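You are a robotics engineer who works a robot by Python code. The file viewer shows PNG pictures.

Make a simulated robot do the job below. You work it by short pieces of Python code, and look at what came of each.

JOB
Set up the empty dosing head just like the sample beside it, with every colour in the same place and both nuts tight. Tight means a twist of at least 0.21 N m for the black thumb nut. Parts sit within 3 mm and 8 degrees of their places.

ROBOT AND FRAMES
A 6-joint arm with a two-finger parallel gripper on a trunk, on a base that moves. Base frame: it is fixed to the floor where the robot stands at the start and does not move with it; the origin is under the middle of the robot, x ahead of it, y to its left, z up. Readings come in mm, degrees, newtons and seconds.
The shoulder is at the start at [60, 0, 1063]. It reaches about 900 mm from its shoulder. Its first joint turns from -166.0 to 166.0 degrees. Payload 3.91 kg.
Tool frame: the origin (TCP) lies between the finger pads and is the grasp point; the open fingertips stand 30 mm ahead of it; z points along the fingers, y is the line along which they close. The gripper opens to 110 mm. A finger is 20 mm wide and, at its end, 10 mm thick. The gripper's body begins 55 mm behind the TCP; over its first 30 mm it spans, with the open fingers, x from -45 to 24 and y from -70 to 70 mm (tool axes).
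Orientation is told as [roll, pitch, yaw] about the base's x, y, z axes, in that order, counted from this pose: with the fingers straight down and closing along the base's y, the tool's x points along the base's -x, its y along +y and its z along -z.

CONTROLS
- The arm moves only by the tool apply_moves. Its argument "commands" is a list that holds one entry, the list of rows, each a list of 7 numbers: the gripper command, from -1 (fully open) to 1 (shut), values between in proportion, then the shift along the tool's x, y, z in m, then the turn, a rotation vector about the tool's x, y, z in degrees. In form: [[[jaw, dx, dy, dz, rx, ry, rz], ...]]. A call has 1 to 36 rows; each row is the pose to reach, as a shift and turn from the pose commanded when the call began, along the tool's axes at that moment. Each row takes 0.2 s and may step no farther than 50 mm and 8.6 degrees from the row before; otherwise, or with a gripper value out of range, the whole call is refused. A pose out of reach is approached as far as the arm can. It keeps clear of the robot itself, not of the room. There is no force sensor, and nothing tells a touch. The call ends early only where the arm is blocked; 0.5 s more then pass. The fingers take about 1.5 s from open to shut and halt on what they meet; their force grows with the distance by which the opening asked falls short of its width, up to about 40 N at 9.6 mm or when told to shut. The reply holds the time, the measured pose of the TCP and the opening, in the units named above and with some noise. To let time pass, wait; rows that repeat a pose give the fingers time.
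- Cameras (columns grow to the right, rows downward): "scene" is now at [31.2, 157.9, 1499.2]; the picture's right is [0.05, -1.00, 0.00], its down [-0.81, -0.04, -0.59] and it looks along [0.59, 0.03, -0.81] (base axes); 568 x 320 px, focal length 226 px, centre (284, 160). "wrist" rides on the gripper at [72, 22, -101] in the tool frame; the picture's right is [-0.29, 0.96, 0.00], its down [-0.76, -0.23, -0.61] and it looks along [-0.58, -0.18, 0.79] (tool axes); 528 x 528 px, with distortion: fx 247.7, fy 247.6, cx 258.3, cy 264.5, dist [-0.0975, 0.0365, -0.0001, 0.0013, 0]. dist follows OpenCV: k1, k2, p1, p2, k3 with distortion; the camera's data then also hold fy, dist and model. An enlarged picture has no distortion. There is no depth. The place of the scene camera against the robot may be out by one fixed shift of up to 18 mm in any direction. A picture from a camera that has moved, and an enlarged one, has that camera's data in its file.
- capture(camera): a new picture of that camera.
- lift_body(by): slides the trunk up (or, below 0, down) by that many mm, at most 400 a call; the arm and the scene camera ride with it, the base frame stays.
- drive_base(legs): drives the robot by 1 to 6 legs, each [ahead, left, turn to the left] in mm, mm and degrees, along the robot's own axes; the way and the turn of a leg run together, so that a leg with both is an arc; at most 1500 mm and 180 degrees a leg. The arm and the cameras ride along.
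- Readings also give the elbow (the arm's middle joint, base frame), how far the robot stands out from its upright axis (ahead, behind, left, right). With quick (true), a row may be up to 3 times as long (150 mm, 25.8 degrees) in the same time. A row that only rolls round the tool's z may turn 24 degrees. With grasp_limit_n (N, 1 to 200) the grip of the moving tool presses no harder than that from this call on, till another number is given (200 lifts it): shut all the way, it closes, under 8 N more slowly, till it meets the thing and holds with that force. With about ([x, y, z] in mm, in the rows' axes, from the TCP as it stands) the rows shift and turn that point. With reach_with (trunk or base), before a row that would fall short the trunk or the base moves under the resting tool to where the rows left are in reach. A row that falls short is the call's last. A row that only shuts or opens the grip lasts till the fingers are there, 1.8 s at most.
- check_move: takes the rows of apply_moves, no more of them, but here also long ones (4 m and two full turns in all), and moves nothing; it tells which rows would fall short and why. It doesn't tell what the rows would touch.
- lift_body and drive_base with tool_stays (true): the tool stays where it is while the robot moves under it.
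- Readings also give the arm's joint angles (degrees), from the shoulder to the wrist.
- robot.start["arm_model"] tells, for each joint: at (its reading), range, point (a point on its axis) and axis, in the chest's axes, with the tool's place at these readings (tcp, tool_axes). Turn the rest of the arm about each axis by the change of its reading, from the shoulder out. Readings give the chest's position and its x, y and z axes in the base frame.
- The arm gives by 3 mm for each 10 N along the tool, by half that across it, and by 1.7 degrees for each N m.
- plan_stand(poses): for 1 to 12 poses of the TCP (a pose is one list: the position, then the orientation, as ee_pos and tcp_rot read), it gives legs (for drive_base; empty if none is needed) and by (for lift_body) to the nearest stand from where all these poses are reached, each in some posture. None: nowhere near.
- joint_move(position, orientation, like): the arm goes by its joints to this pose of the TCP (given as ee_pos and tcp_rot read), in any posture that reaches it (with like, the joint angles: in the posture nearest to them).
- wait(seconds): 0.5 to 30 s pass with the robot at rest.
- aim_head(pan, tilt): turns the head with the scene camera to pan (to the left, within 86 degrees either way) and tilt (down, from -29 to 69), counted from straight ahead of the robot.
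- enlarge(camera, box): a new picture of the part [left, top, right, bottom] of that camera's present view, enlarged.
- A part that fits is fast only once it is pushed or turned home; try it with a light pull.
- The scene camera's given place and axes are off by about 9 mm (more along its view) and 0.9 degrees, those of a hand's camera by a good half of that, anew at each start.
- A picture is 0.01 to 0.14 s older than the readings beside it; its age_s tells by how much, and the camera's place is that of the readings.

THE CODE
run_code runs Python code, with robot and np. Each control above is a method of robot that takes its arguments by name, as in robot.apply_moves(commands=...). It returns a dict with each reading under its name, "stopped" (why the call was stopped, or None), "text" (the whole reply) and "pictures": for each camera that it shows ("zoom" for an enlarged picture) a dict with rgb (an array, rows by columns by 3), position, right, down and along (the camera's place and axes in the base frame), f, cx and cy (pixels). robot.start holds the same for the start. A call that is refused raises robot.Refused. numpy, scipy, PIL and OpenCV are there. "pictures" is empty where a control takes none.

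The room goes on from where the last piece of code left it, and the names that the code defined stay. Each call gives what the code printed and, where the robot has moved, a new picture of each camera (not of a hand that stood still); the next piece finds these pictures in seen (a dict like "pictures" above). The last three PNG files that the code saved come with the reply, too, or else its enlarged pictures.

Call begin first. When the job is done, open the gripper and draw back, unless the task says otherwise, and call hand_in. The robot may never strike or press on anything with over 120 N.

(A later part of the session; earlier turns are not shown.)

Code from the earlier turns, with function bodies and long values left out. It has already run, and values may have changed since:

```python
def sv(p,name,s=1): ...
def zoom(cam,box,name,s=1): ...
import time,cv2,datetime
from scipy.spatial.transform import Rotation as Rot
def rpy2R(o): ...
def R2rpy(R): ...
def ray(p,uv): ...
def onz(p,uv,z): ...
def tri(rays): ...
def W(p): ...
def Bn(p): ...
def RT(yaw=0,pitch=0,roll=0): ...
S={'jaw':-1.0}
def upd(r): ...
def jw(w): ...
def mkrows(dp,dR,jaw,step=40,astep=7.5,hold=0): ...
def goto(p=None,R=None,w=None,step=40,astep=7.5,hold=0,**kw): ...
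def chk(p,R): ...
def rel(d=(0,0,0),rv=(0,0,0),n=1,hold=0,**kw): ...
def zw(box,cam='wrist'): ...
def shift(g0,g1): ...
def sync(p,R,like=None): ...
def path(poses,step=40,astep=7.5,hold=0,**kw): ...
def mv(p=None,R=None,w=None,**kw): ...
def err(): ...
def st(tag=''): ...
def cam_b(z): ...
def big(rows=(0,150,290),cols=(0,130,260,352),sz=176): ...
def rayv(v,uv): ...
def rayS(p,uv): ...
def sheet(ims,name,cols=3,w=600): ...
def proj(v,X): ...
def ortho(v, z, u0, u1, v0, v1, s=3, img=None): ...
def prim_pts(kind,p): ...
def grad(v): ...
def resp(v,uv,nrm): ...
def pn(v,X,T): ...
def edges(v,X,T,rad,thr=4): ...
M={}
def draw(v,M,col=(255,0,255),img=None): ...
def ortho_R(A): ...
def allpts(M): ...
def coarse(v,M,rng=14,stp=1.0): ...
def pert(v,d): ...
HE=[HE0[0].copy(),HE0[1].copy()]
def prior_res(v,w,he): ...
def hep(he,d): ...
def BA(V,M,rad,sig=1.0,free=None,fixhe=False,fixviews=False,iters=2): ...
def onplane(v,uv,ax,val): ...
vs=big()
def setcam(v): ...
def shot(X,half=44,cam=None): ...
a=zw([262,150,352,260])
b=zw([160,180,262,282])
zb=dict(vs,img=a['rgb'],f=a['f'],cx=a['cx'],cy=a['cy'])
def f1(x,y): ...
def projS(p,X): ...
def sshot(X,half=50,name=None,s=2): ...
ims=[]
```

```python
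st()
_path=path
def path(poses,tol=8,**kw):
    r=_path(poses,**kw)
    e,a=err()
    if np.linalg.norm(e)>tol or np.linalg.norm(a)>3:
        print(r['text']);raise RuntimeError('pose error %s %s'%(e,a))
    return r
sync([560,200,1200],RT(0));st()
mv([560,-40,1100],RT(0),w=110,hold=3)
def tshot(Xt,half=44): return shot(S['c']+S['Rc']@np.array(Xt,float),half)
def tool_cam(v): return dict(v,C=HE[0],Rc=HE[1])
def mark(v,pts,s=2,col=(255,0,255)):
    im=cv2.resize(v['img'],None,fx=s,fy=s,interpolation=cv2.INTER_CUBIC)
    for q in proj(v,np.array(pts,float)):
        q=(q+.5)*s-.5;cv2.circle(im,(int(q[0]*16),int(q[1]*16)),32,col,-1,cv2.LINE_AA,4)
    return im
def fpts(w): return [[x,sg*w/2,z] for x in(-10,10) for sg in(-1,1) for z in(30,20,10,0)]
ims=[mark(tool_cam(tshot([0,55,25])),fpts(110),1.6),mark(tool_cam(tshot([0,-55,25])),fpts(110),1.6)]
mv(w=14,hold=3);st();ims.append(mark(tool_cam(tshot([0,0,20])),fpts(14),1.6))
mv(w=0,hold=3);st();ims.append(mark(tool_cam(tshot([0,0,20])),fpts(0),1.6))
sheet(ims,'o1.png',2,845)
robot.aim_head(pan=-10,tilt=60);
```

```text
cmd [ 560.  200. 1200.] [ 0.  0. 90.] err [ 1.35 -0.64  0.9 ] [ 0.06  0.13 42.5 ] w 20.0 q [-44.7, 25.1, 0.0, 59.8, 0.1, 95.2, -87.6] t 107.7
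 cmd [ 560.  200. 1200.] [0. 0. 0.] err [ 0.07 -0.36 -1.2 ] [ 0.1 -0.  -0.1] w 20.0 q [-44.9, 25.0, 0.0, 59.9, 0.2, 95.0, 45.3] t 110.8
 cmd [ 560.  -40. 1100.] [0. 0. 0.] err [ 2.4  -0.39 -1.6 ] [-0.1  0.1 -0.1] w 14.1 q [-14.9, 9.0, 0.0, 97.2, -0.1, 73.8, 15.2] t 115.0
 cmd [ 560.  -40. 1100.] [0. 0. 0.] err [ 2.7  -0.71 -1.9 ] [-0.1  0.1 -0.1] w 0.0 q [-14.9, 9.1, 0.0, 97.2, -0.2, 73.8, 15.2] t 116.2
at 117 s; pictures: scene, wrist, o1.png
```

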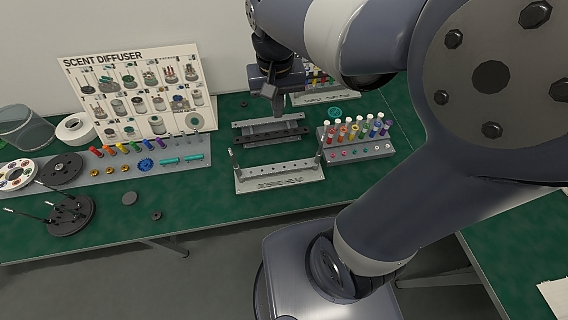

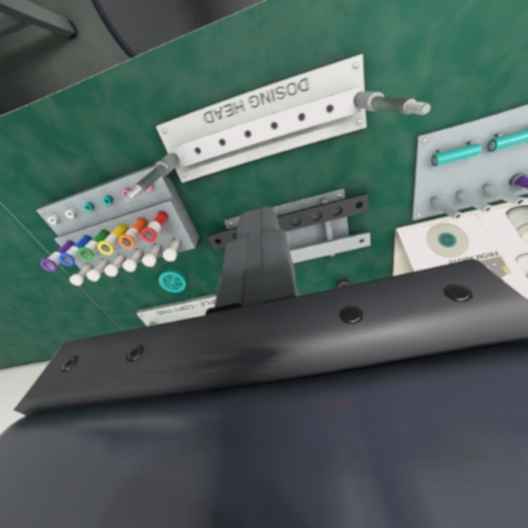

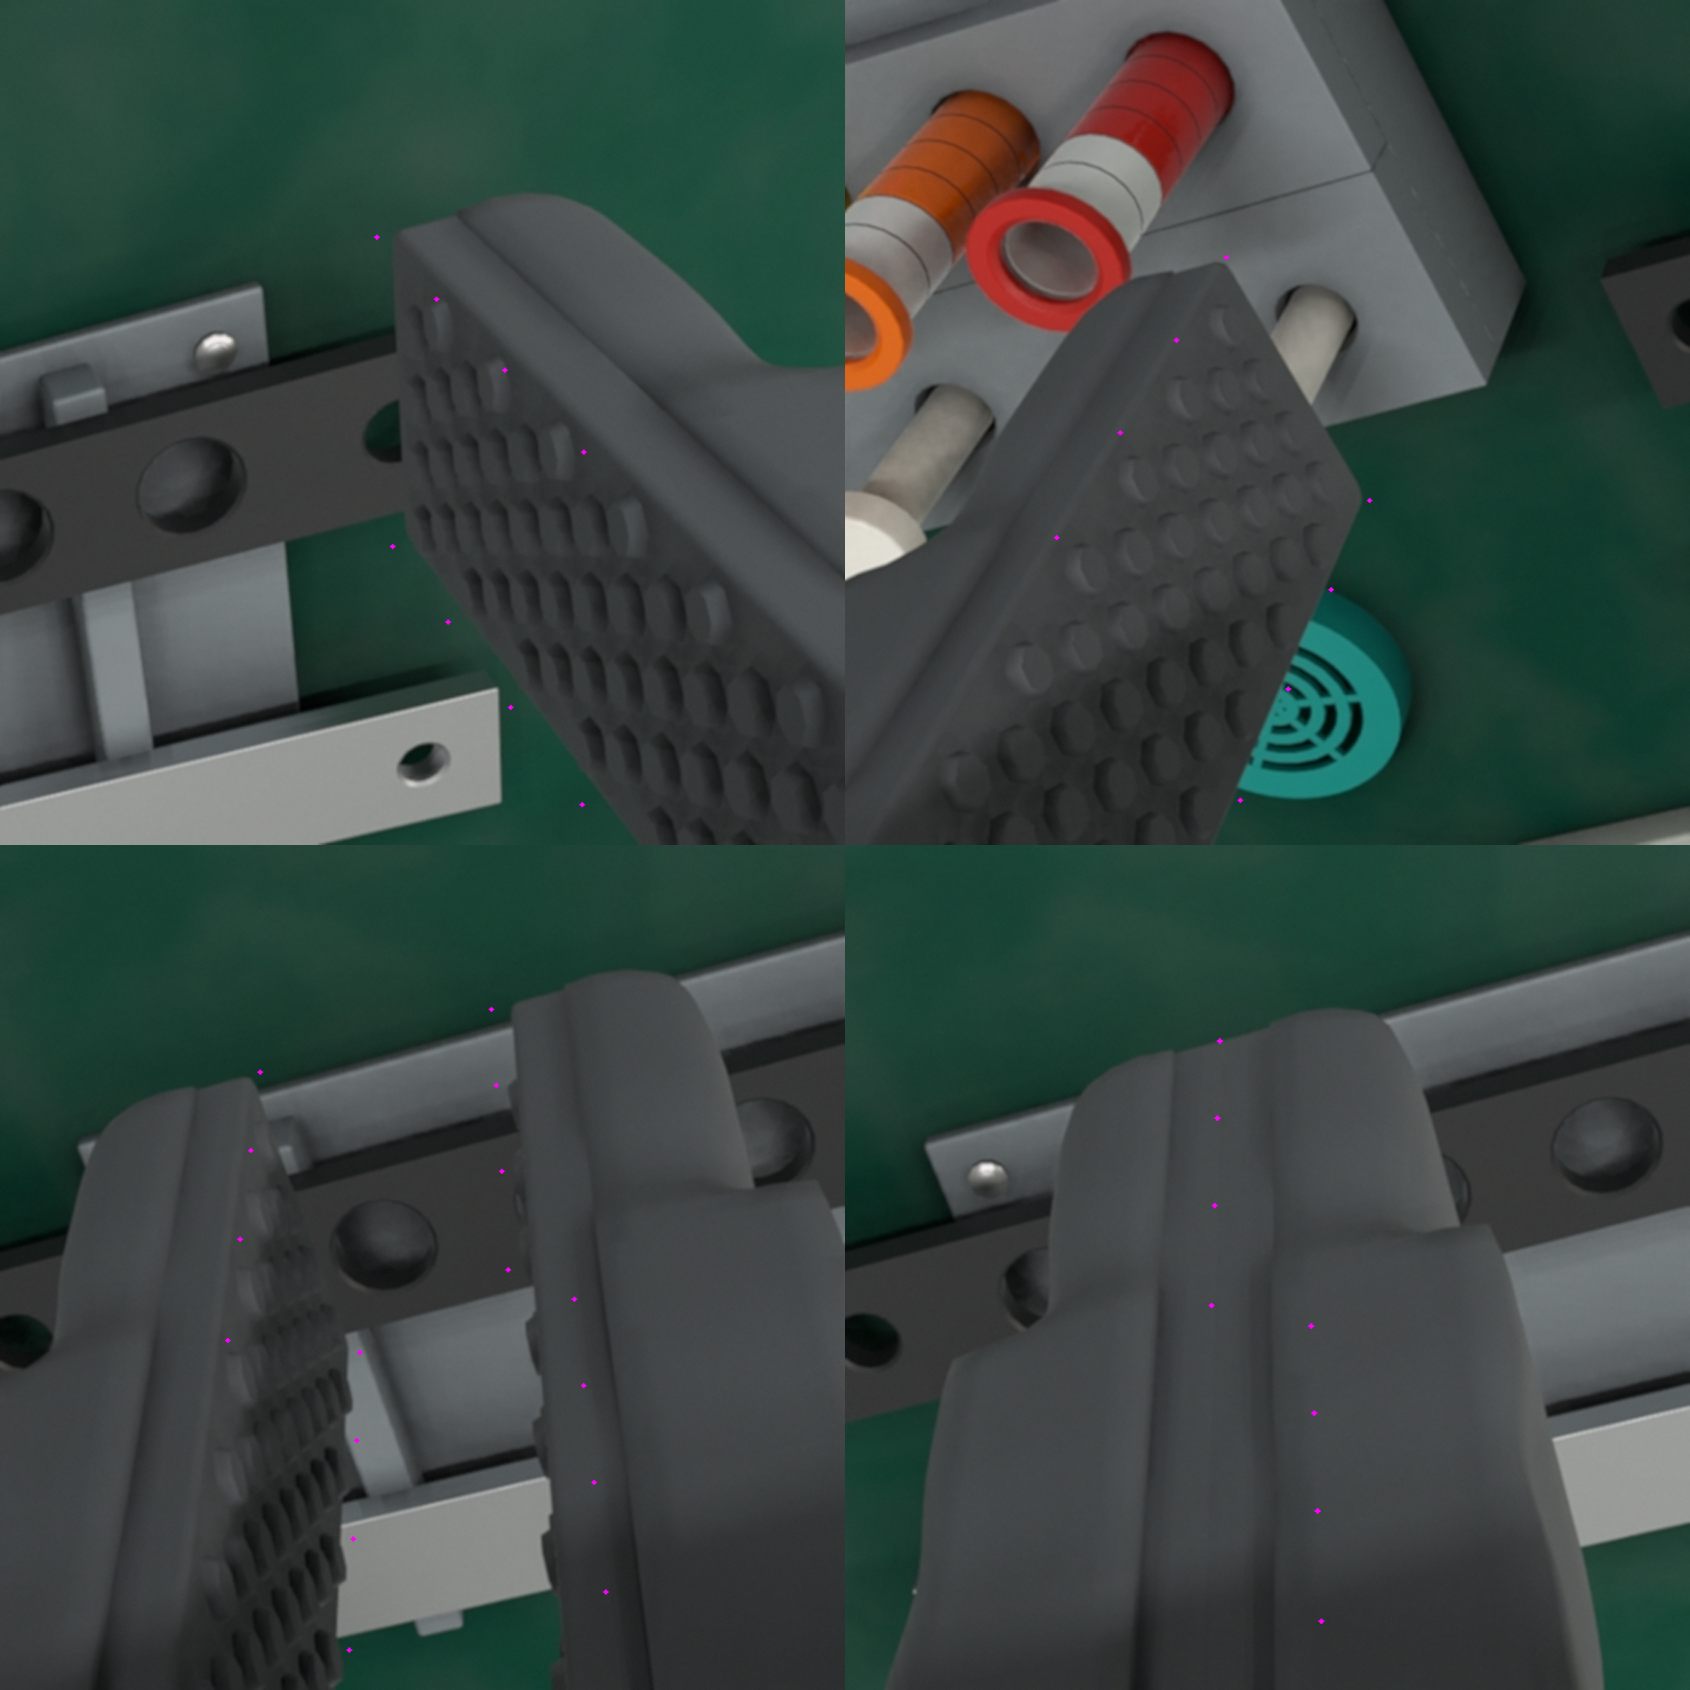

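```python
HE[0][1]-=0.25
def cyl(c,r,z0,z1,dz=4,fill=True):
    a=np.arange(16)*np.pi/8;zs=np.linspace(z0,z1,max(2,int((z1-z0)/dz)+1))
    P=[np.stack([c[0]+r*np.cos(a),c[1]+r*np.sin(a),z+0*a],1) for z in zs]
    if fill: P+=[np.stack([c[0]+r/2*np.cos(a),c[1]+r/2*np.sin(a),z1+0*a],1)]
    return np.vstack(P)
def top(u0,u1,v0,v1,z,d=3):
    return np.stack(np.meshgrid(np.linspace(u0,u1,int((u1-u0)/d)+2),np.linspace(v0,v1,int((v1-v0)/d)+2),[z]),-1).reshape(-1,3)
HOLE=[M[f'h{i}'][1][:3].copy() for i in range(6)]
hc=np.mean(HOLE,0);hd=(HOLE[0]-HOLE[5]);hd[2]=0;hd/=np.linalg.norm(hd)
POST={'L':hc+hd*127.7,'R':hc-hd*127.7};print(POST,np.degrees(np.arctan2(-hd[0],hd[1])))
ENV={}
for k,c in POST.items(): ENV['post'+k]=np.vstack([cyl(c,8.5,792,890),cyl(c,5.5,890,963),cyl(c,4,963,987)])
ENV['plate']=top(530,558.3,-163,92,840.1);ENV['base']=top(499,589,-185,114,792,5)
ENV['racklow']=top(551,604,-456,-204,806);ENV['rackup']=top(604,699,-456,-204,821)
ENV['table']=top(430,950,-520,200,782,8)
ENV['black']=top(688,721,-179,107,806);ENV['top']=top(764,793,-178,108,806)
for i in range(6):
    ENV[f't{i}']=cyl(M[f'ti{i}'][1],7,806,820);ENV[f'b{i}']=np.vstack([cyl(M[f'b{i}'][1],9,821,881),cyl(M[f'b{i}'][1],12,881,886)])
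    ENV[f'p{i}']=np.vstack([cyl(M[f'p{i}'][1],7,821,859),cyl(M[f'p{i}'][1],10.5,859,868)])
def sdbox(q,lo,hi):
    d=np.maximum(np.array(lo)-q,q-np.array(hi));return np.linalg.norm(np.maximum(d,0),axis=1)+np.minimum(d.max(1),0)
def sdcyl(q,r,z0,z1):
    d=np.stack([np.hypot(q[:,0],q[:,1])-r,np.maximum(z0-q[:,2],q[:,2]-z1)],1);return np.linalg.norm(np.maximum(d,0),axis=1)+np.minimum(d.max(1),0)
def clear(p,R,w,skip=(),n=3):
    out=[]
    for k,P in ENV.items():
        if k in skip: continue
        q=(P-p)@R;q=q[np.linalg.norm(q-[0,0,-100],axis=1)<220]
        if not len(q): continue
        qa=q.copy();qa[:,1]=np.abs(q[:,1])
        ds={'tip':sdbox(qa,[-10,w/2,5],[10,w/2+11,30]),'fing':sdbox(qa,[-12,w/2,-55],[12,w/2+22,9]),'body':sdbox(q,[-26,-72,-100],[26,72,-55]),'motor':sdbox(q,[-47,-24,-105],[-24,24,-55]),
            'flange':np.minimum(sdcyl(q,42,-135,-98),sdcyl(q,55,-260,-135)),'cam':np.minimum(np.linalg.norm(q-[75,22,-108],axis=1)-35,sdbox(q,[30,0,-125],[75,30,-100]))}
        out+=[(round(float(d.min()),1),k,nm) for nm,d in ds.items()]
    return sorted(out)[:n]
def RY(yaw,tilt=0): return Rot.from_euler('z',yaw,degrees=True).as_matrix()@RT(0,-tilt)   # tilt>0 leans the hand toward its camera side
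def tcp_for(X,R,g): return np.array(X,float)-R@np.array(g,float)
for tilt in(0,15,20):
    g=[0,0,30-10*np.tan(np.radians(tilt))] # point on the part's axis at the height of the lowest finger corner
    g=[0,0,30+10*np.tan(np.radians(tilt))]
    print('tilt',tilt)
    for i in(0,1,3):
        print(' pick',i,[(y,clear(tcp_for([*M[f'ti{i}'][1][:2],808],RY(y,tilt),g),RY(y,tilt),24,skip=('racklow',f't{i}'),n=1)[0]) for y in(-90,-45,0,30,60,90)])
    for i in(0,1,4,5):
        print(' place',i,[(y,clear(tcp_for([*HOLE[i][:2],842],RY(y,tilt),g),RY(y,tilt),24,skip=('plate',),n=1)[0]) for y in((45,60,75,90) if i<3 else(-45,-60,-75,-90))])
```

```text
{'L': array([543.79 ,  92.203, 840.062]), 'R': array([ 544.47 , -163.196,  840.062])} 0.15272424033889095
tilt 0
 pick 0 [(-90, (5.9, 'b0', 'fing')), (-45, (-30.6, 'postR', 'cam')), (0, (-3.4, 'postR', 'body')), (30, (-5.7, 'postR', 'body')), (60, (5.8, 'b0', 'fing')), (90, (5.9, 'b0', 'fing'))]
 pick 1 [(-90, (5.9, 'b1', 'fing')), (-45, (-1.3, 'postR', 'cam')), (0, (7.0, 'b1', 'motor')), (30, (7.0, 'b1', 'motor')), (60, (5.7, 'b1', 'fing')), (90, (5.9, 'b1', 'fing'))]
 pick 3 [(-90, (5.9, 'b3', 'fing')), (-45, (7.0, 'b2', 'body')), (0, (7.0, 'b3', 'motor')), (30, (7.0, 'b3', 'motor')), (60, (5.7, 'b3', 'fing')), (90, (5.9, 'b3', 'fing'))]
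 place 0 [(45, (-8.1, 'postL', 'flange')), (60, (-9.7, 'postL', 'motor')), (75, (-11.2, 'postL', 'motor')), (90, (-11.4, 'postL', 'motor'))]
 place 1 [(45, (20.6, 'postL', 'body')), (60, (15.9, 'postL', 'motor')), (75, (18.8, 'postL', 'motor')), (90, (21.3, 'postL', 'motor'))]
 place 4 [(-45, (20.9, 'postR', 'body')), (-60, (15.8, 'postR', 'motor')), (-75, (18.9, 'postR', 'motor')), (-90, (21.3, 'postR', 'motor'))]
 place 5 [(-45, (-8.1, 'postR', 'flange')), (-60, (-9.9, 'postR', 'motor')), (-75, (-11.3, 'postR', 'motor')), (-90, (-11.4, 'postR', 'motor'))]
tilt 15
 pick 0 [(-90, (-22.9, 'postR', 'flange')), (-45, (-23.0, 'postR', 'flange')), (0, (-10.8, 'postR', 'body')), (30, (1.8, 'postR', 'body')), (60, (1.4, 'b2', 'body')), (90, (0.5, 'b1', 'body'))]
 pick 1 [(-90, (0.4, 'b0', 'body')), (-45, (-4.3, 'postR', 'cam')), (0, (9.9, 't2', 'tip')), (30, (6.1, 't2', 'tip')), (60, (1.3, 'b3', 'body')), (90, (0.5, 'b2', 'body'))]
 pick 3 [(-90, (0.5, 'b2', 'body')), (-45, (8.3, 't2', 'tip')), (0, (9.8, 't2', 'tip')), (30, (6.2, 't4', 'tip')), (60, (1.4, 'b5', 'body')), (90, (0.4, 'b4', 'body'))]
 place 0 [(45, (0.2, 'postL', 'motor')), (60, (4.6, 'postL', 'motor')), (75, (8.5, 'postL', 'motor')), (90, (9.7, 'postL', 'motor'))]
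 place 1 [(45, (35.3, 'postL', 'motor')), (60, (37.8, 'postL', 'motor')), (75, (43.1, 'postL', 'motor')), (90, (35.6, 'postR', 'cam'))]
 place 4 [(-45, (35.3, 'postR', 'motor')), (-60, (37.9, 'postR', 'motor')), (-75, (30.5, 'postL', 'cam')), (-90, (35.6, 'postL', 'cam'))]
 place 5 [(-45, (0.3, 'postR', 'motor')), (-60, (4.7, 'postR', 'motor')), (-75, (8.5, 'postR', 'motor')), (-90, (9.7, 'postR', 'motor'))]
tilt 20
 pick 0 [(-90, (-23.7, 'postR', 'flange')), (-45, (-23.8, 'postR', 'flange')), (0, (-10.8, 'postR', 'body')), (30, (5.8, 't1', 'tip')), (60, (1.1, 'b2', 'body')), (90, (-2.4, 'b1', 'body'))]
 pick 1 [(-90, (-10.7, 'postR', 'flange')), (-45, (0.6, 'postR', 'cam')), (0, (9.9, 't2', 'tip')), (30, (5.7, 't2', 'tip')), (60, (1.1, 'b3', 'body')), (90, (-2.4, 'b2', 'body'))]
 pick 3 [(-90, (-2.4, 'b2', 'body')), (-45, (6.8, 't2', 'tip')), (0, (9.8, 't2', 'tip')), (30, (5.7, 't4', 'tip')), (60, (1.1, 'b5', 'body')), (90, (-2.4, 'b4', 'body'))]
 place 0 [(45, (8.0, 'postL', 'motor')), (60, (13.6, 'postL', 'motor')), (75, (17.4, 'postL', 'motor')), (90, (18.6, 'postL', 'motor'))]
 place 1 [(45, (42.2, 'postL', 'motor')), (60, (46.3, 'postL', 'motor')), (75, (49.0, 'postR', 'cam')), (90, (26.1, 'postR', 'cam'))]
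 place 4 [(-45, (42.3, 'postR', 'motor')), (-60, (38.1, 'postL', 'cam')), (-75, (21.2, 'postL', 'cam')), (-90, (26.1, 'postL', 'cam'))]
 place 5 [(-45, (8.1, 'postR', 'motor')), (-60, (13.7, 'postR', 'motor')), (-75, (17.4, 'postR', 'motor')), (-90, (18.6, 'postR', 'motor'))]
at 117 s; pictures: none, as the robot has not moved
```

```python
for i in(2,3): M[f't{i}'][1]=np.r_[M[f'ti{i}'][1][:2],819.95,7.0]
M0={k:[m[0],m[1].copy()] for k,m in M.items()}
def gmask(v,w,extra=()):
    m=np.full(v['img'].shape[:2],255,np.uint8);m[v['img'].sum(2)==0]=0;m=cv2.erode(m,np.ones((9,9),np.uint8));tc=tool_cam(v)
    boxes=[([-11,sg*(w/2-.5),3],[11,sg*(w/2+11),31]) for sg in(-1,1)]+[([-12,sg*(w/2-.5),-56],[12,sg*(w/2+21),8]) for sg in(-1,1)]+[([-25,-72,-80],[25.5,72,-54])]+list(extra)
    for lo,hi in boxes:
        P=np.array([[x,y,z] for x in(lo[0],hi[0]) for y in(lo[1],hi[1]) for z in(lo[2],hi[2])],float)
        q=np.clip(proj(tc,P),-2e4,2e4);cv2.fillConvexPoly(m,cv2.convexHull(q.astype(np.int32)),0)
    return m
def fitpose(v,MM,sched=((10,6),(7,4),(5,2.5),(4,1.5),(3,1.2),(3,1.2)),prior=1.0):
    X,T=allpts(MM)
    for rad,sig in sched:
        idx,m,nr,g=edges(v,X,T,rad);g=np.minimum(g/12,1);Xi=X[idx]
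        for it in range(2):
            f=lambda w:((proj(w,Xi)-m)*nr).sum(1)
            PV=[pert(v,e*1e-3) for e in np.eye(6)];r=f(v);J=np.stack([(f(w)-r)*1e3 for w in PV],1)
            w=g/(1+(r/sig)**2)**2/2.5**2
            rp=prior_res(v,v,HE)*prior;Jp=np.stack([(prior_res(v,w_,HE)*prior-rp)*1e3 for w_ in PV],1)
            H=J.T@(J*w[:,None])+Jp.T@Jp;d=-np.linalg.solve(H,J.T@(w*r)+Jp.T@rp)
            w_=pert(v,d);v['C'],v['Rc']=w_['C'],w_['Rc']
    v['Rt']=v['Rc']@HE[1].T;v['pt']=v['C']-v['Rt']@HE[0]
    v['fit']=(len(r),round(float(np.median(np.abs(r))),2),round(float((np.abs(r)<1).mean()),2))
    return v
def look(keys=None,extra=(),rng=3,prior=1.0,quiet=False,**kw):
    v=setcam(big(**kw));v['mask']=gmask(v,S['w'],extra)
    MM={k:M[k] for k in (keys or M)}
    coarse2(v,MM,rng);fitpose(v,MM,((6,4),(5,2.5),(4,1.5),(3,1.2),(3,1.2)),prior);v['MM']=MM
    if not quiet: print('look: true-cmd',(v['pt']-S['c']).round(2),Rot.from_matrix(v['Rt']@S['Rc'].T).as_rotvec(degrees=True).round(2),'read-cmd',err()[0],'fit',v['fit'])
    return v
def coarse2(v,MM,rng=3):
    X,T=allpts(MM);uv,nr,ok=pn(v,X,T);g=np.arange(-rng,rng+.01,.4)
    D=np.stack(np.meshgrid(g,g,g[::2]),-1).reshape(-1,3)
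    r=resp(v,proj(v,X[ok][:,None]-D[None]),nr[ok]);sc=np.minimum(r,15).mean(0)-0.02*(D**2).sum(1);v['C']=v['C']+D[sc.argmax()]
def show(v,name='o1.png',box=None,s=1,pts=None):
    im=draw(v,v.get('MM',M))
    if pts is not None:
        for q in proj(v,np.array(pts,float)): cv2.circle(im,(int(q[0]*16),int(q[1]*16)),24,(0,255,255),-1,cv2.LINE_AA,4)
    if box: im=im[box[1]:box[3],box[0]:box[2]]
    sv(im,name,s)
def safe(poses,w,skip=(),lim=3):
    p0,Ra=S['c'],S['Rc'];worst=(99,)
    for p,R in poses:
        p=p0 if p is None else np.array(p,float);R=Ra if R is None else R
        rv=Rot.from_matrix(Ra.T@R).as_rotvec();n=int(max(1,np.linalg.norm(p-p0)/12,np.linalg.norm(rv)*10))
        for k in range(1,n+1):
            c=clear(p0+(p-p0)*k/n,Ra@Rot.from_rotvec(rv*k/n).as_matrix(),w,skip,1)
            if c and c[0][0]<worst[0]: worst=c[0]
        p0,Ra=p,R
    if worst[0]<lim: raise RuntimeError('too close %s'%(worst,))
    return worst
def go(poses,w=None,skip=(),lim=3,**kw):
    c=safe(poses,max(S['w'],w or 0),skip,lim)
    if w is not None: S['jaw']=jw(w)
    path(poses,**kw);return c
T2=M['t2'][1][:2]
print(go([([*T2,1070],RY(90))],w=26))
print(go([([*T2,870],None)],hold=2));st()
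v=look();show(v)
```

```text
(66.6, 'postR', 'tip')
(4.9, 'b2', 'fing')
 cmd [ 572.76 -309.68  870.  ] [ 0.  0. 90.] err [ 1.1   0.21 -0.4 ] [ 0.1  0.1 -0.1] w 25.9 q [27.9, 39.6, 0.0, 104.0, 0.1, 36.4, -117.6] t 122.5
look: true-cmd [ 0.37  2.17 -0.9 ] [ 0.16 -0.02 -0.19] read-cmd [ 1.1   0.21 -0.4 ] fit (289, 0.46, 0.81)
at 122 s; pictures: scene, wrist, o1.png
```

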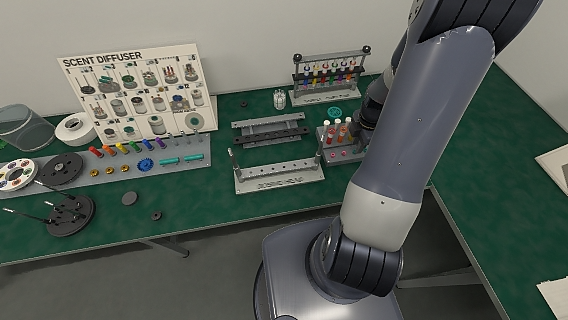

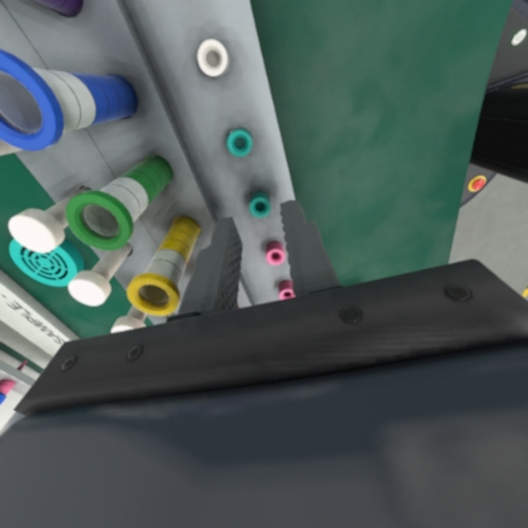

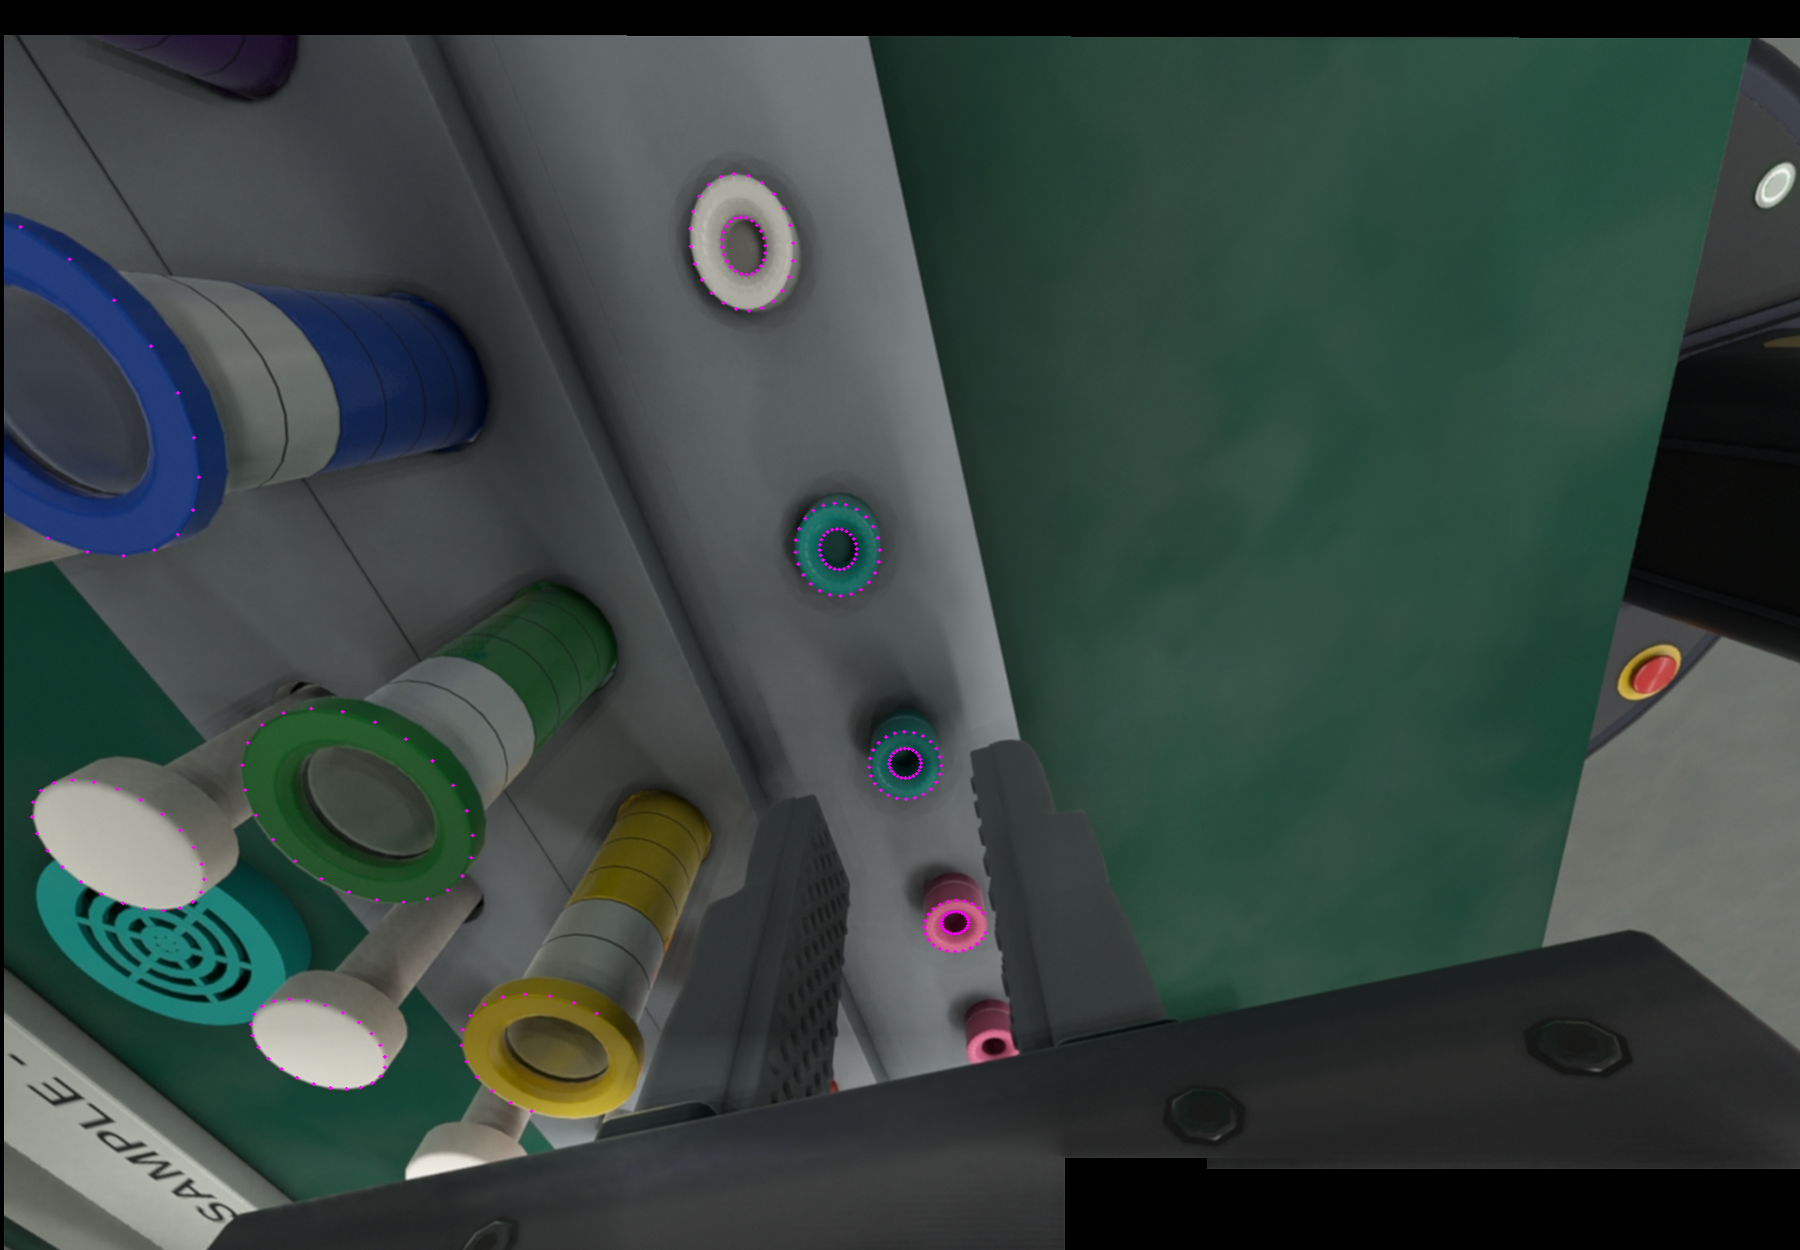

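```python
def servo(p,tol=(.4,.4,.6),n=4,keys=None,gain=1.0,pt=None,**kw):
    """bring the true TCP (or tool point pt) to p"""
    p=np.array(p,float);pt=np.zeros(3) if pt is None else np.array(pt,float)
    for i in range(n+1):
        v=look(keys,quiet=True,**kw);e=p-(v['pt']+v['Rt']@pt)
        print(' servo e',e.round(2),'rot',Rot.from_matrix(v['Rt']@S['Rc'].T).as_rotvec(degrees=True).round(2),'true-cmd',(v['pt']-S['c']).round(2),v['fit'])
        if (np.abs(e)<tol).all() or i==n: break
        if np.abs(e).max()>6: raise RuntimeError('large error')
        mv(S['c']+gain*e*(np.abs(e)>np.array(tol)*.5),hold=2)
    return v
RK=[k for k in M if k[0] in 'tbp' and k[-1].isdigit()]
mv([T2[0]-.3,T2[1]-1,850],hold=2)
v=servo([*T2,850],keys=RK)
mv(S['c']+[0,0,-11.3],hold=2,step=6)
v=servo([*T2,838.7],keys=RK,n=2);show(v,box=(500,500,1300,1150),s=1.5);st()
```

```text
servo e [ 1.39  0.03 -0.08] rot [ 0.16 -0.01 -0.19] true-cmd [-1.09  0.97  0.08] (249, 0.6, 0.75)
 servo e [-1.22 -0.29 -0.08] rot [ 0.15  0.01 -0.16] true-cmd [0.13 1.29 0.08] (245, 0.57, 0.71)
 servo e [0.38 0.48 0.27] rot [ 0.16 -0.   -0.17] true-cmd [-0.25  0.81 -0.27] (252, 0.55, 0.71)
 servo e [-0.36 -0.47 -0.38] rot [ 0.15 -0.01 -0.16] true-cmd [0.11 1.28 0.38] (249, 0.57, 0.71)
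 servo e [-0.18  0.49  0.55] rot [ 0.15  0.02 -0.18] true-cmd [ 0.29  0.79 -0.17] (246, 0.59, 0.72)
 servo e [-0.54  0.26  0.34] rot [ 0.15  0.02 -0.16] true-cmd [0.65 1.02 0.04] (202, 0.67, 0.66)
 servo e [-0.41  0.21  0.42] rot [ 0.13  0.01 -0.17] true-cmd [ 1.05  0.81 -0.38] (202, 0.68, 0.68)
 servo e [ 0.3   0.02 -0.1 ] rot [ 0.12  0.01 -0.18] true-cmd [ 0.75  0.79 -0.28] (204, 0.64, 0.73)
 cmd [ 571.7  -310.49  839.08] [ 0.  0. 90.] err [-0.48  0.3   0.32] [ 0.1 -0.  -0.1] w 25.9 q [28.2, 44.2, 0.0, 103.9, 0.1, 32.0, -117.9] t 128.5
at 129 s; pictures: scene, wrist, o1.png
```

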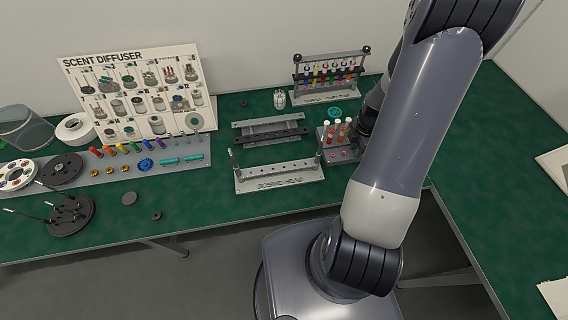

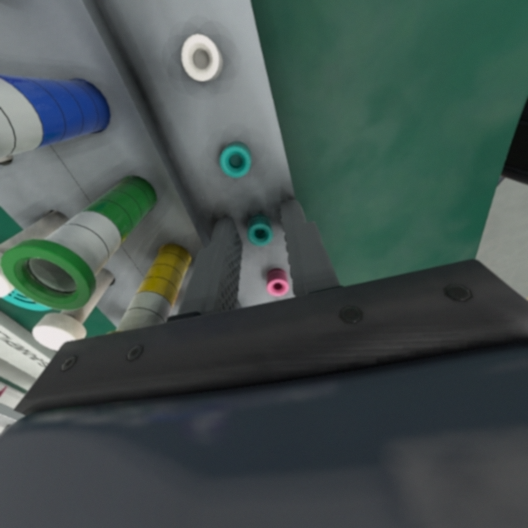

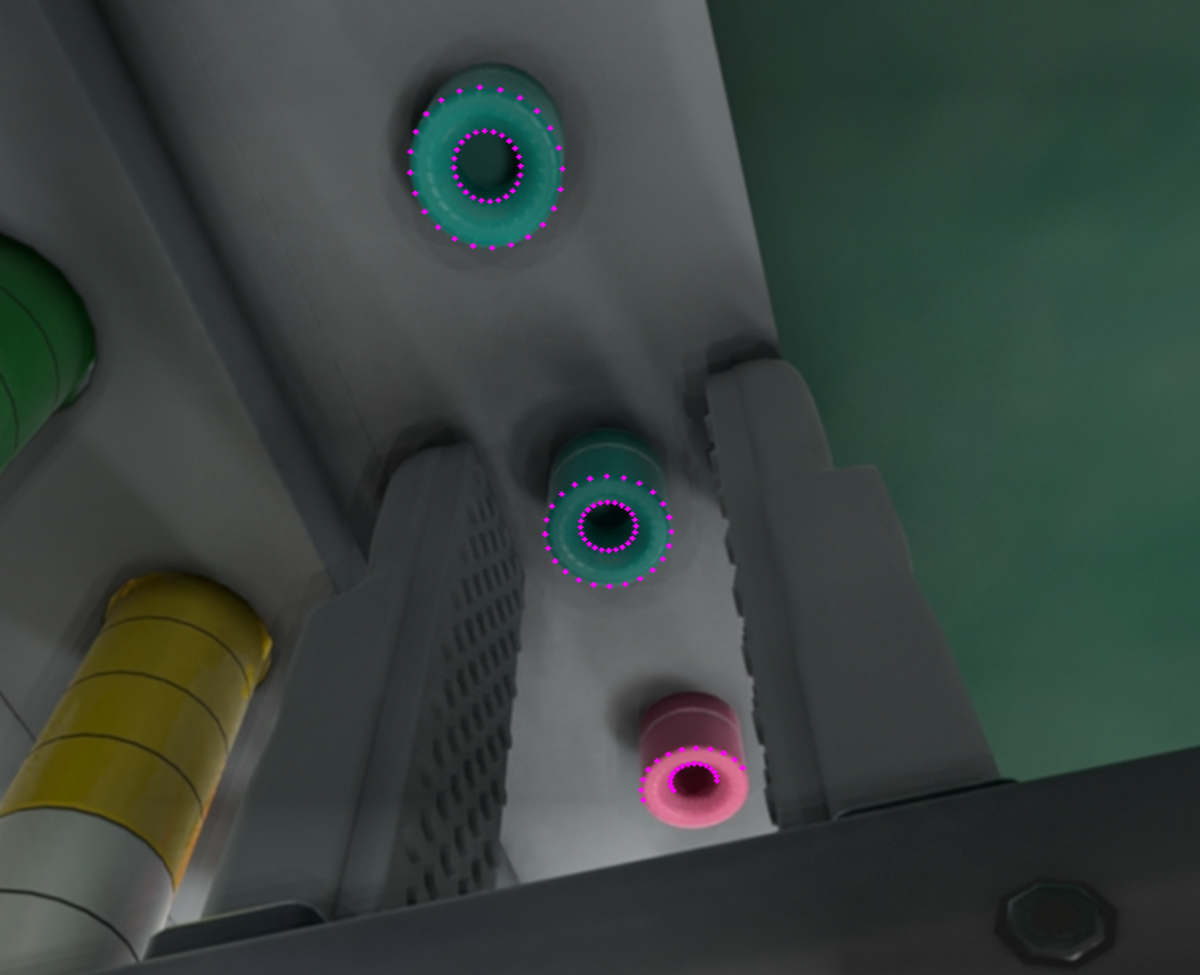

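```python
def grip(N,hold=2):
    S['jaw']=1.0;path([(None,None)],hold=hold,grasp_limit_n=N);st('grip')
grip(15)
v=look(RK);
G=(M['t2'][1][:3]-v['pt'])@v['Rt'];print('hub top in tool',G)
mv(S['c']+[0,0,45],step=10,hold=2);st()
def circ(c,r,ax=(0,0,1),n=24):
    ax=np.array(ax,float);e1=np.cross(ax,[0,1,0]);e1/=np.linalg.norm(e1);e2=np.cross(ax,e1);a=np.arange(n)*2*np.pi/n
    return np.array(c)+r*(np.cos(a)[:,None]*e1+np.sin(a)[:,None]*e2)
h=tool_cam(tshot([0,0,30]));sv(mark(h,np.vstack([circ(G,7),circ(G+[0,0,14],7),[G+[0,0,41]]])),'o1.png')
```

```text
grip cmd [ 571.7  -310.49  839.08] [ 0.  0. 90.] err [ 2.12 -0.47 -0.98] [ 0.1 -0.1 -0.1] w 13.6 q [28.2, 44.2, 0.0, 103.9, 0.2, 31.9, -118.0] t 130.7
look: true-cmd [ 1.24  0.52 -0.12] [ 0.07  0.03 -0.12] read-cmd [ 2.12 -0.47 -0.98] fit (156, 0.85, 0.55)
hub top in tool [-0.265  0.177 19.007]
 cmd [ 571.7  -310.49  884.08] [ 0.  0. 90.] err [ 0.09  0.94 -0.48] [ 0.1 -0.1 -0.1] w 13.6 q [28.1, 37.3, 0.0, 104.2, 0.2, 38.4, -117.8] t 132.6
at 133 s; pictures: scene, wrist, o1.png
```

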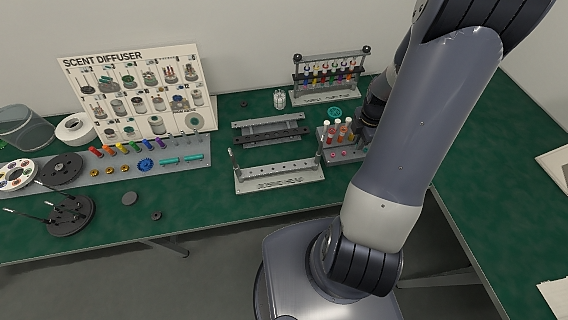

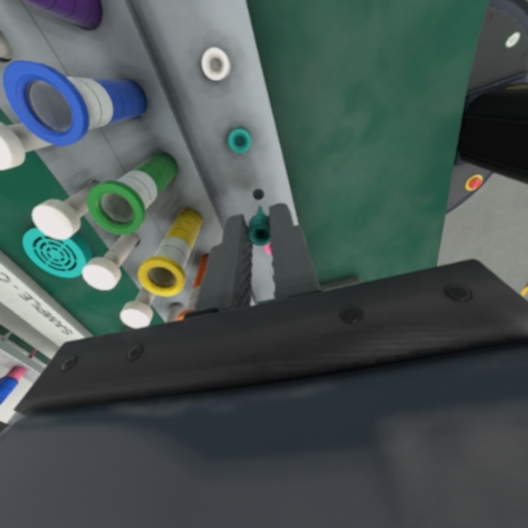

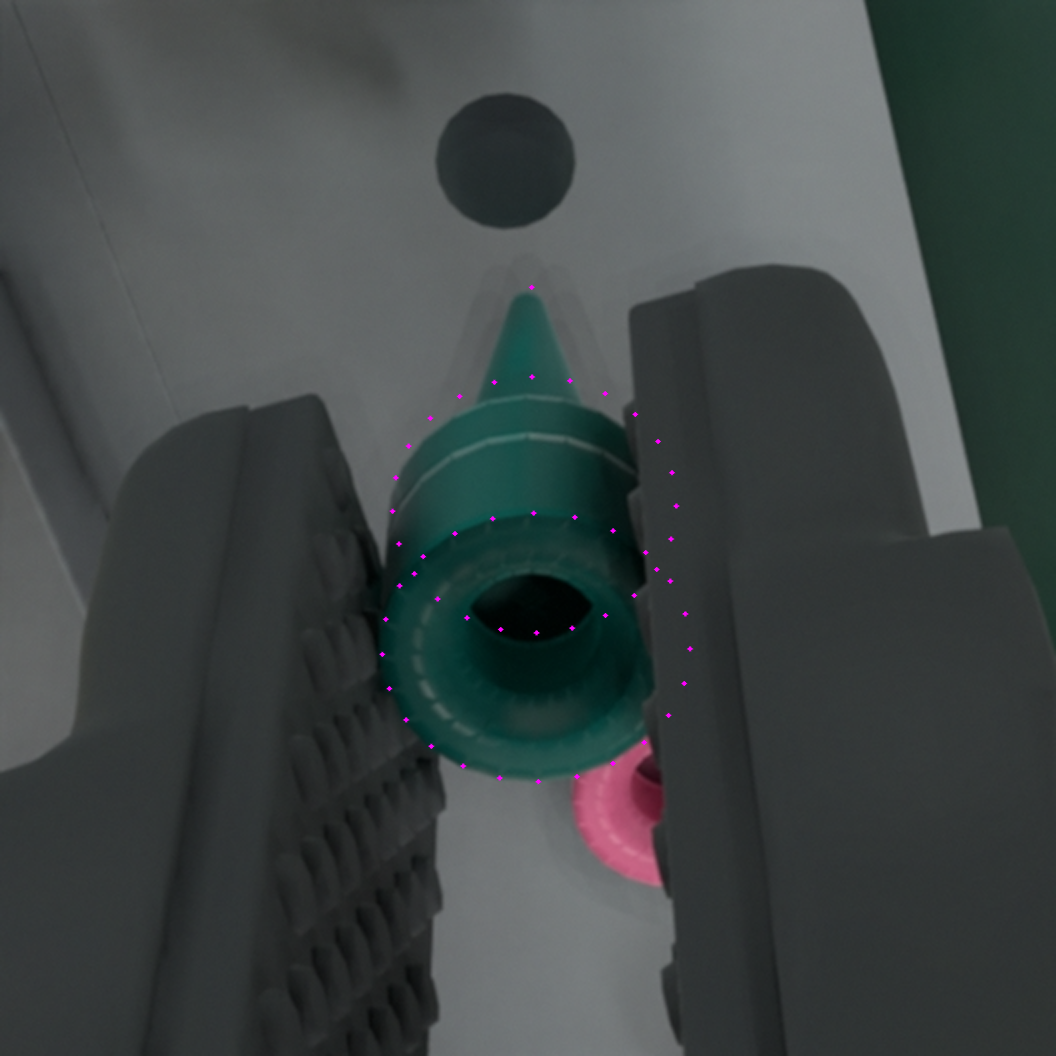

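```python
def drop(*ks):
    for k in ks:
        M.pop(k,None);ENV.pop(k,None)
        if k in RK: RK.remove(k)
drop('t2','ti2')
DH=[f'h{i}' for i in range(6)]+['plate','base']
print(go([([*S['c'][:2],1065],None),([*HOLE[2][:2],1065],None),([*HOLE[2][:2],908],None)],hold=2))
HELD=[([-8,-8,15],[8,8,35]),([-4,-4,35],[4,4,60])]
v=servo([*HOLE[2][:2],840+46],pt=G*[1,1,0]+[0,0,19],keys=DH,extra=HELD,tol=(.5,.5,1.5));show(v,pts=[v['pt']+v['Rt']@(G+[0,0,40])])
```

```text
(12.2, 'b2', 'fing')
 servo e [ 0.18 -0.02 -2.73] rot [-0.   -0.08 -0.15] true-cmd [-0.03 -0.24 -0.27] (125, 0.54, 0.71)
 servo e [-0.46 -0.24 -0.64] rot [-0.01 -0.08 -0.14] true-cmd [ 0.61 -0.02  0.37] (124, 0.55, 0.71)
at 138 s; pictures: scene, wrist, o1.png
```

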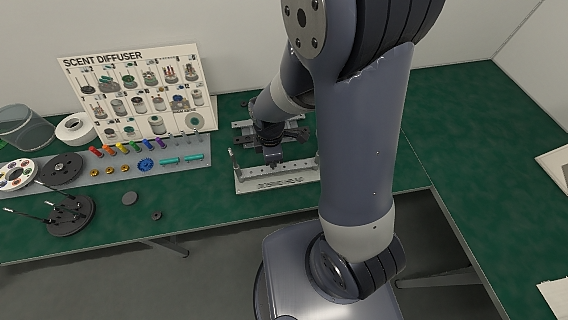

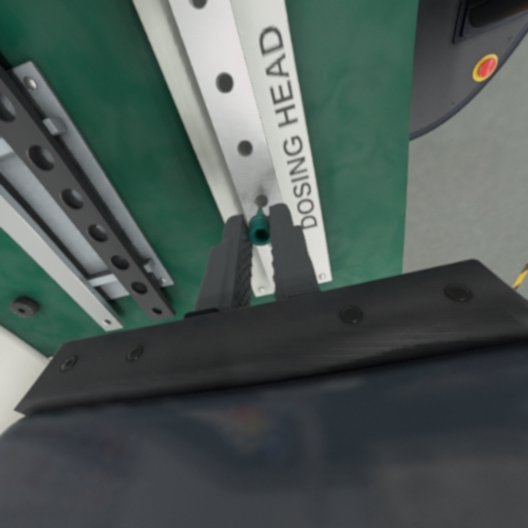

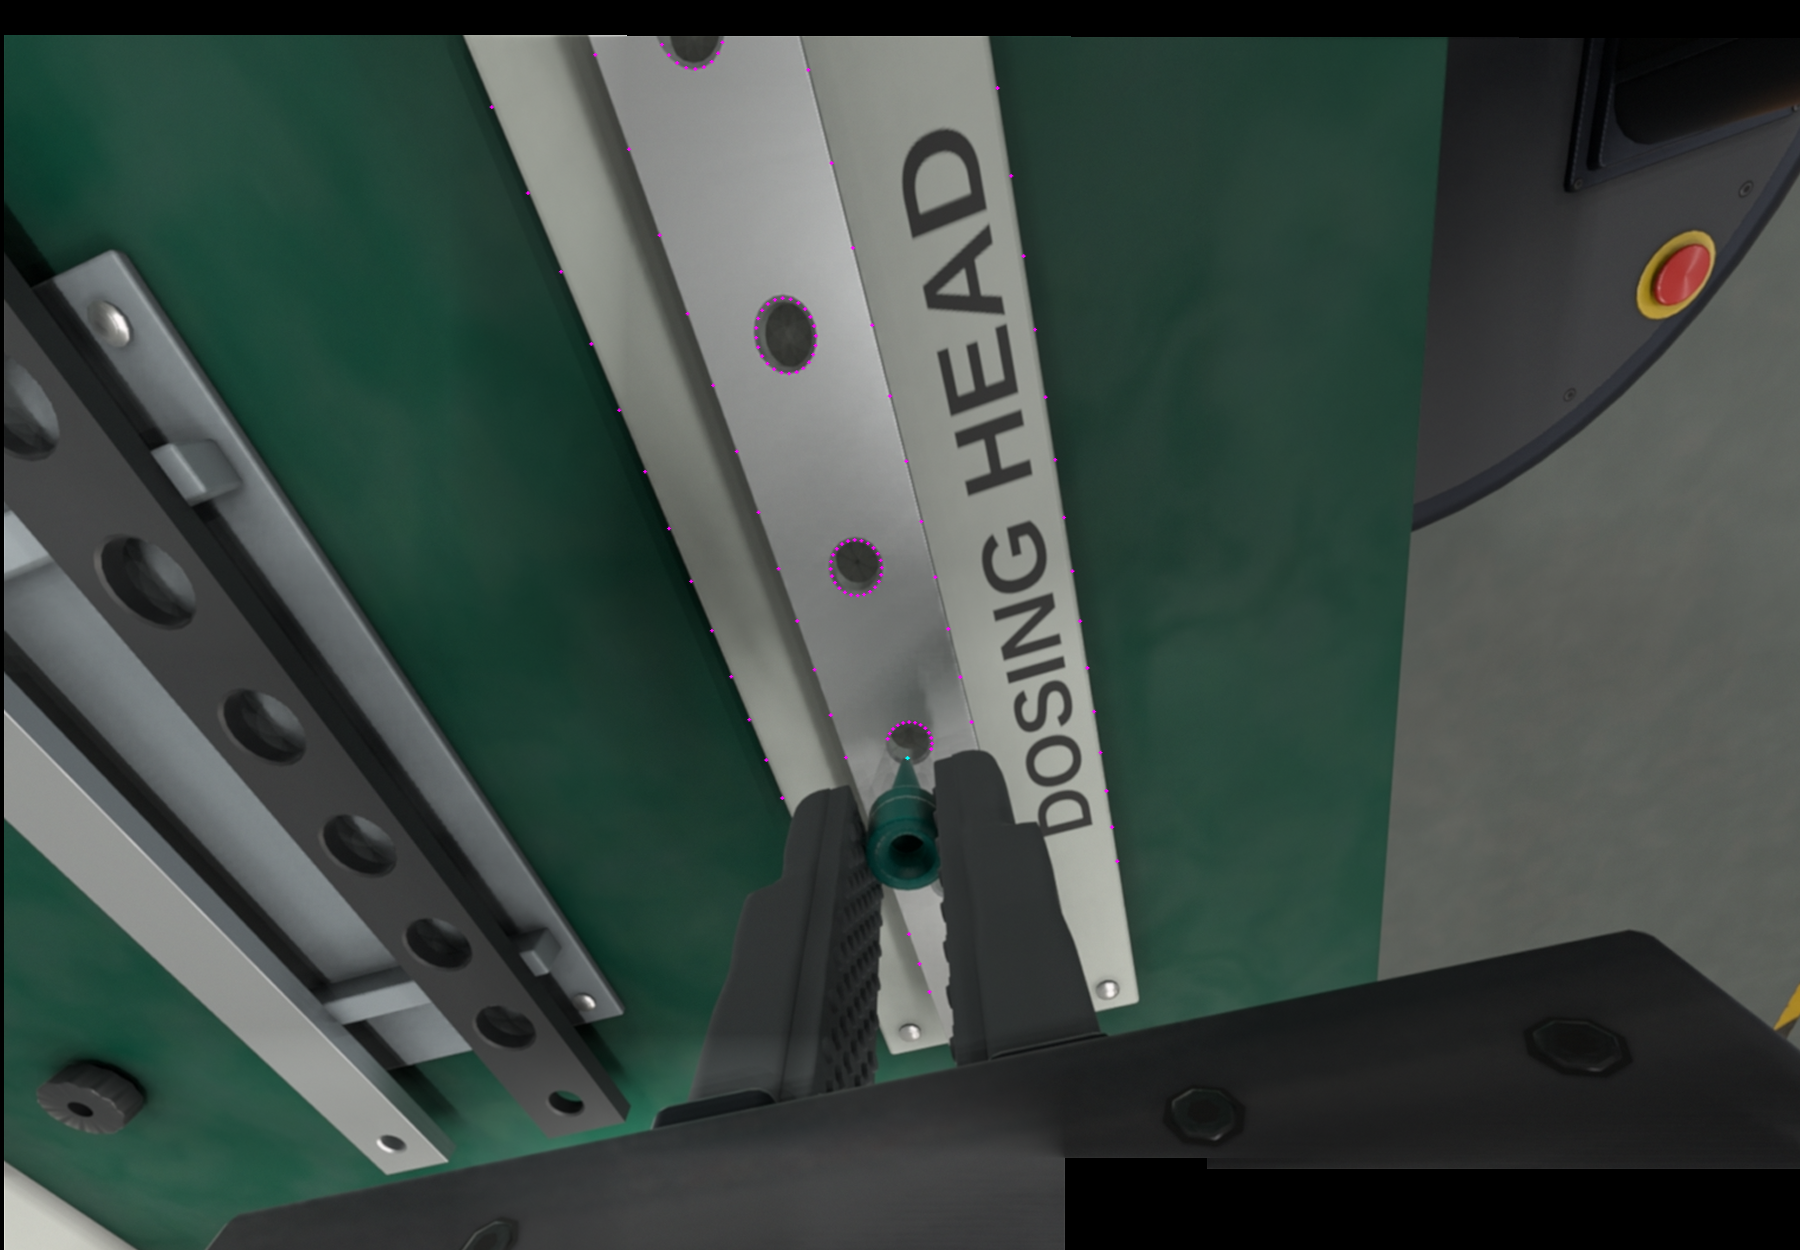

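```python
mv(S['c']+[0,0,-24],step=8,hold=2)
v=servo([*HOLE[2][:2],862],pt=G,keys=DH,extra=HELD,tol=(.45,.45,1.5),n=3)
dz=852.4-(v['pt']+v['Rt']@G)[2]
mv(S['c']+[0,0,dz],step=3,hold=2);st()
v=look(DH,extra=HELD);print('hub top',v['pt']+v['Rt']@G-HOLE[2])
h=tool_cam(tshot([0,0,30]));sv(mark(h,np.vstack([circ(G,7),circ(G+[0,0,12],7)])),'o1.png')
```

```text
servo e [ 0.3   0.36 -0.67] rot [-0.02 -0.07 -0.12] true-cmd [-0.15 -0.62  0.41] (101, 0.56, 0.67)
 cmd [544.08 -17.53 871.  ] [ 0.  0. 90.] err [0.31 1.47 0.2 ] [-0.1 -0.1 -0.1] w 13.6 q [-19.7, 34.6, 0.0, 114.2, -0.3, 31.1, -69.6] t 140.7
look: true-cmd [0.21 0.5  0.87] [-0.01 -0.06 -0.1 ] read-cmd [0.31 1.47 0.2 ] fit (96, 0.78, 0.59)
hub top [ 0.052  0.761 12.839]
at 141 s; pictures: scene, wrist, o1.png
```

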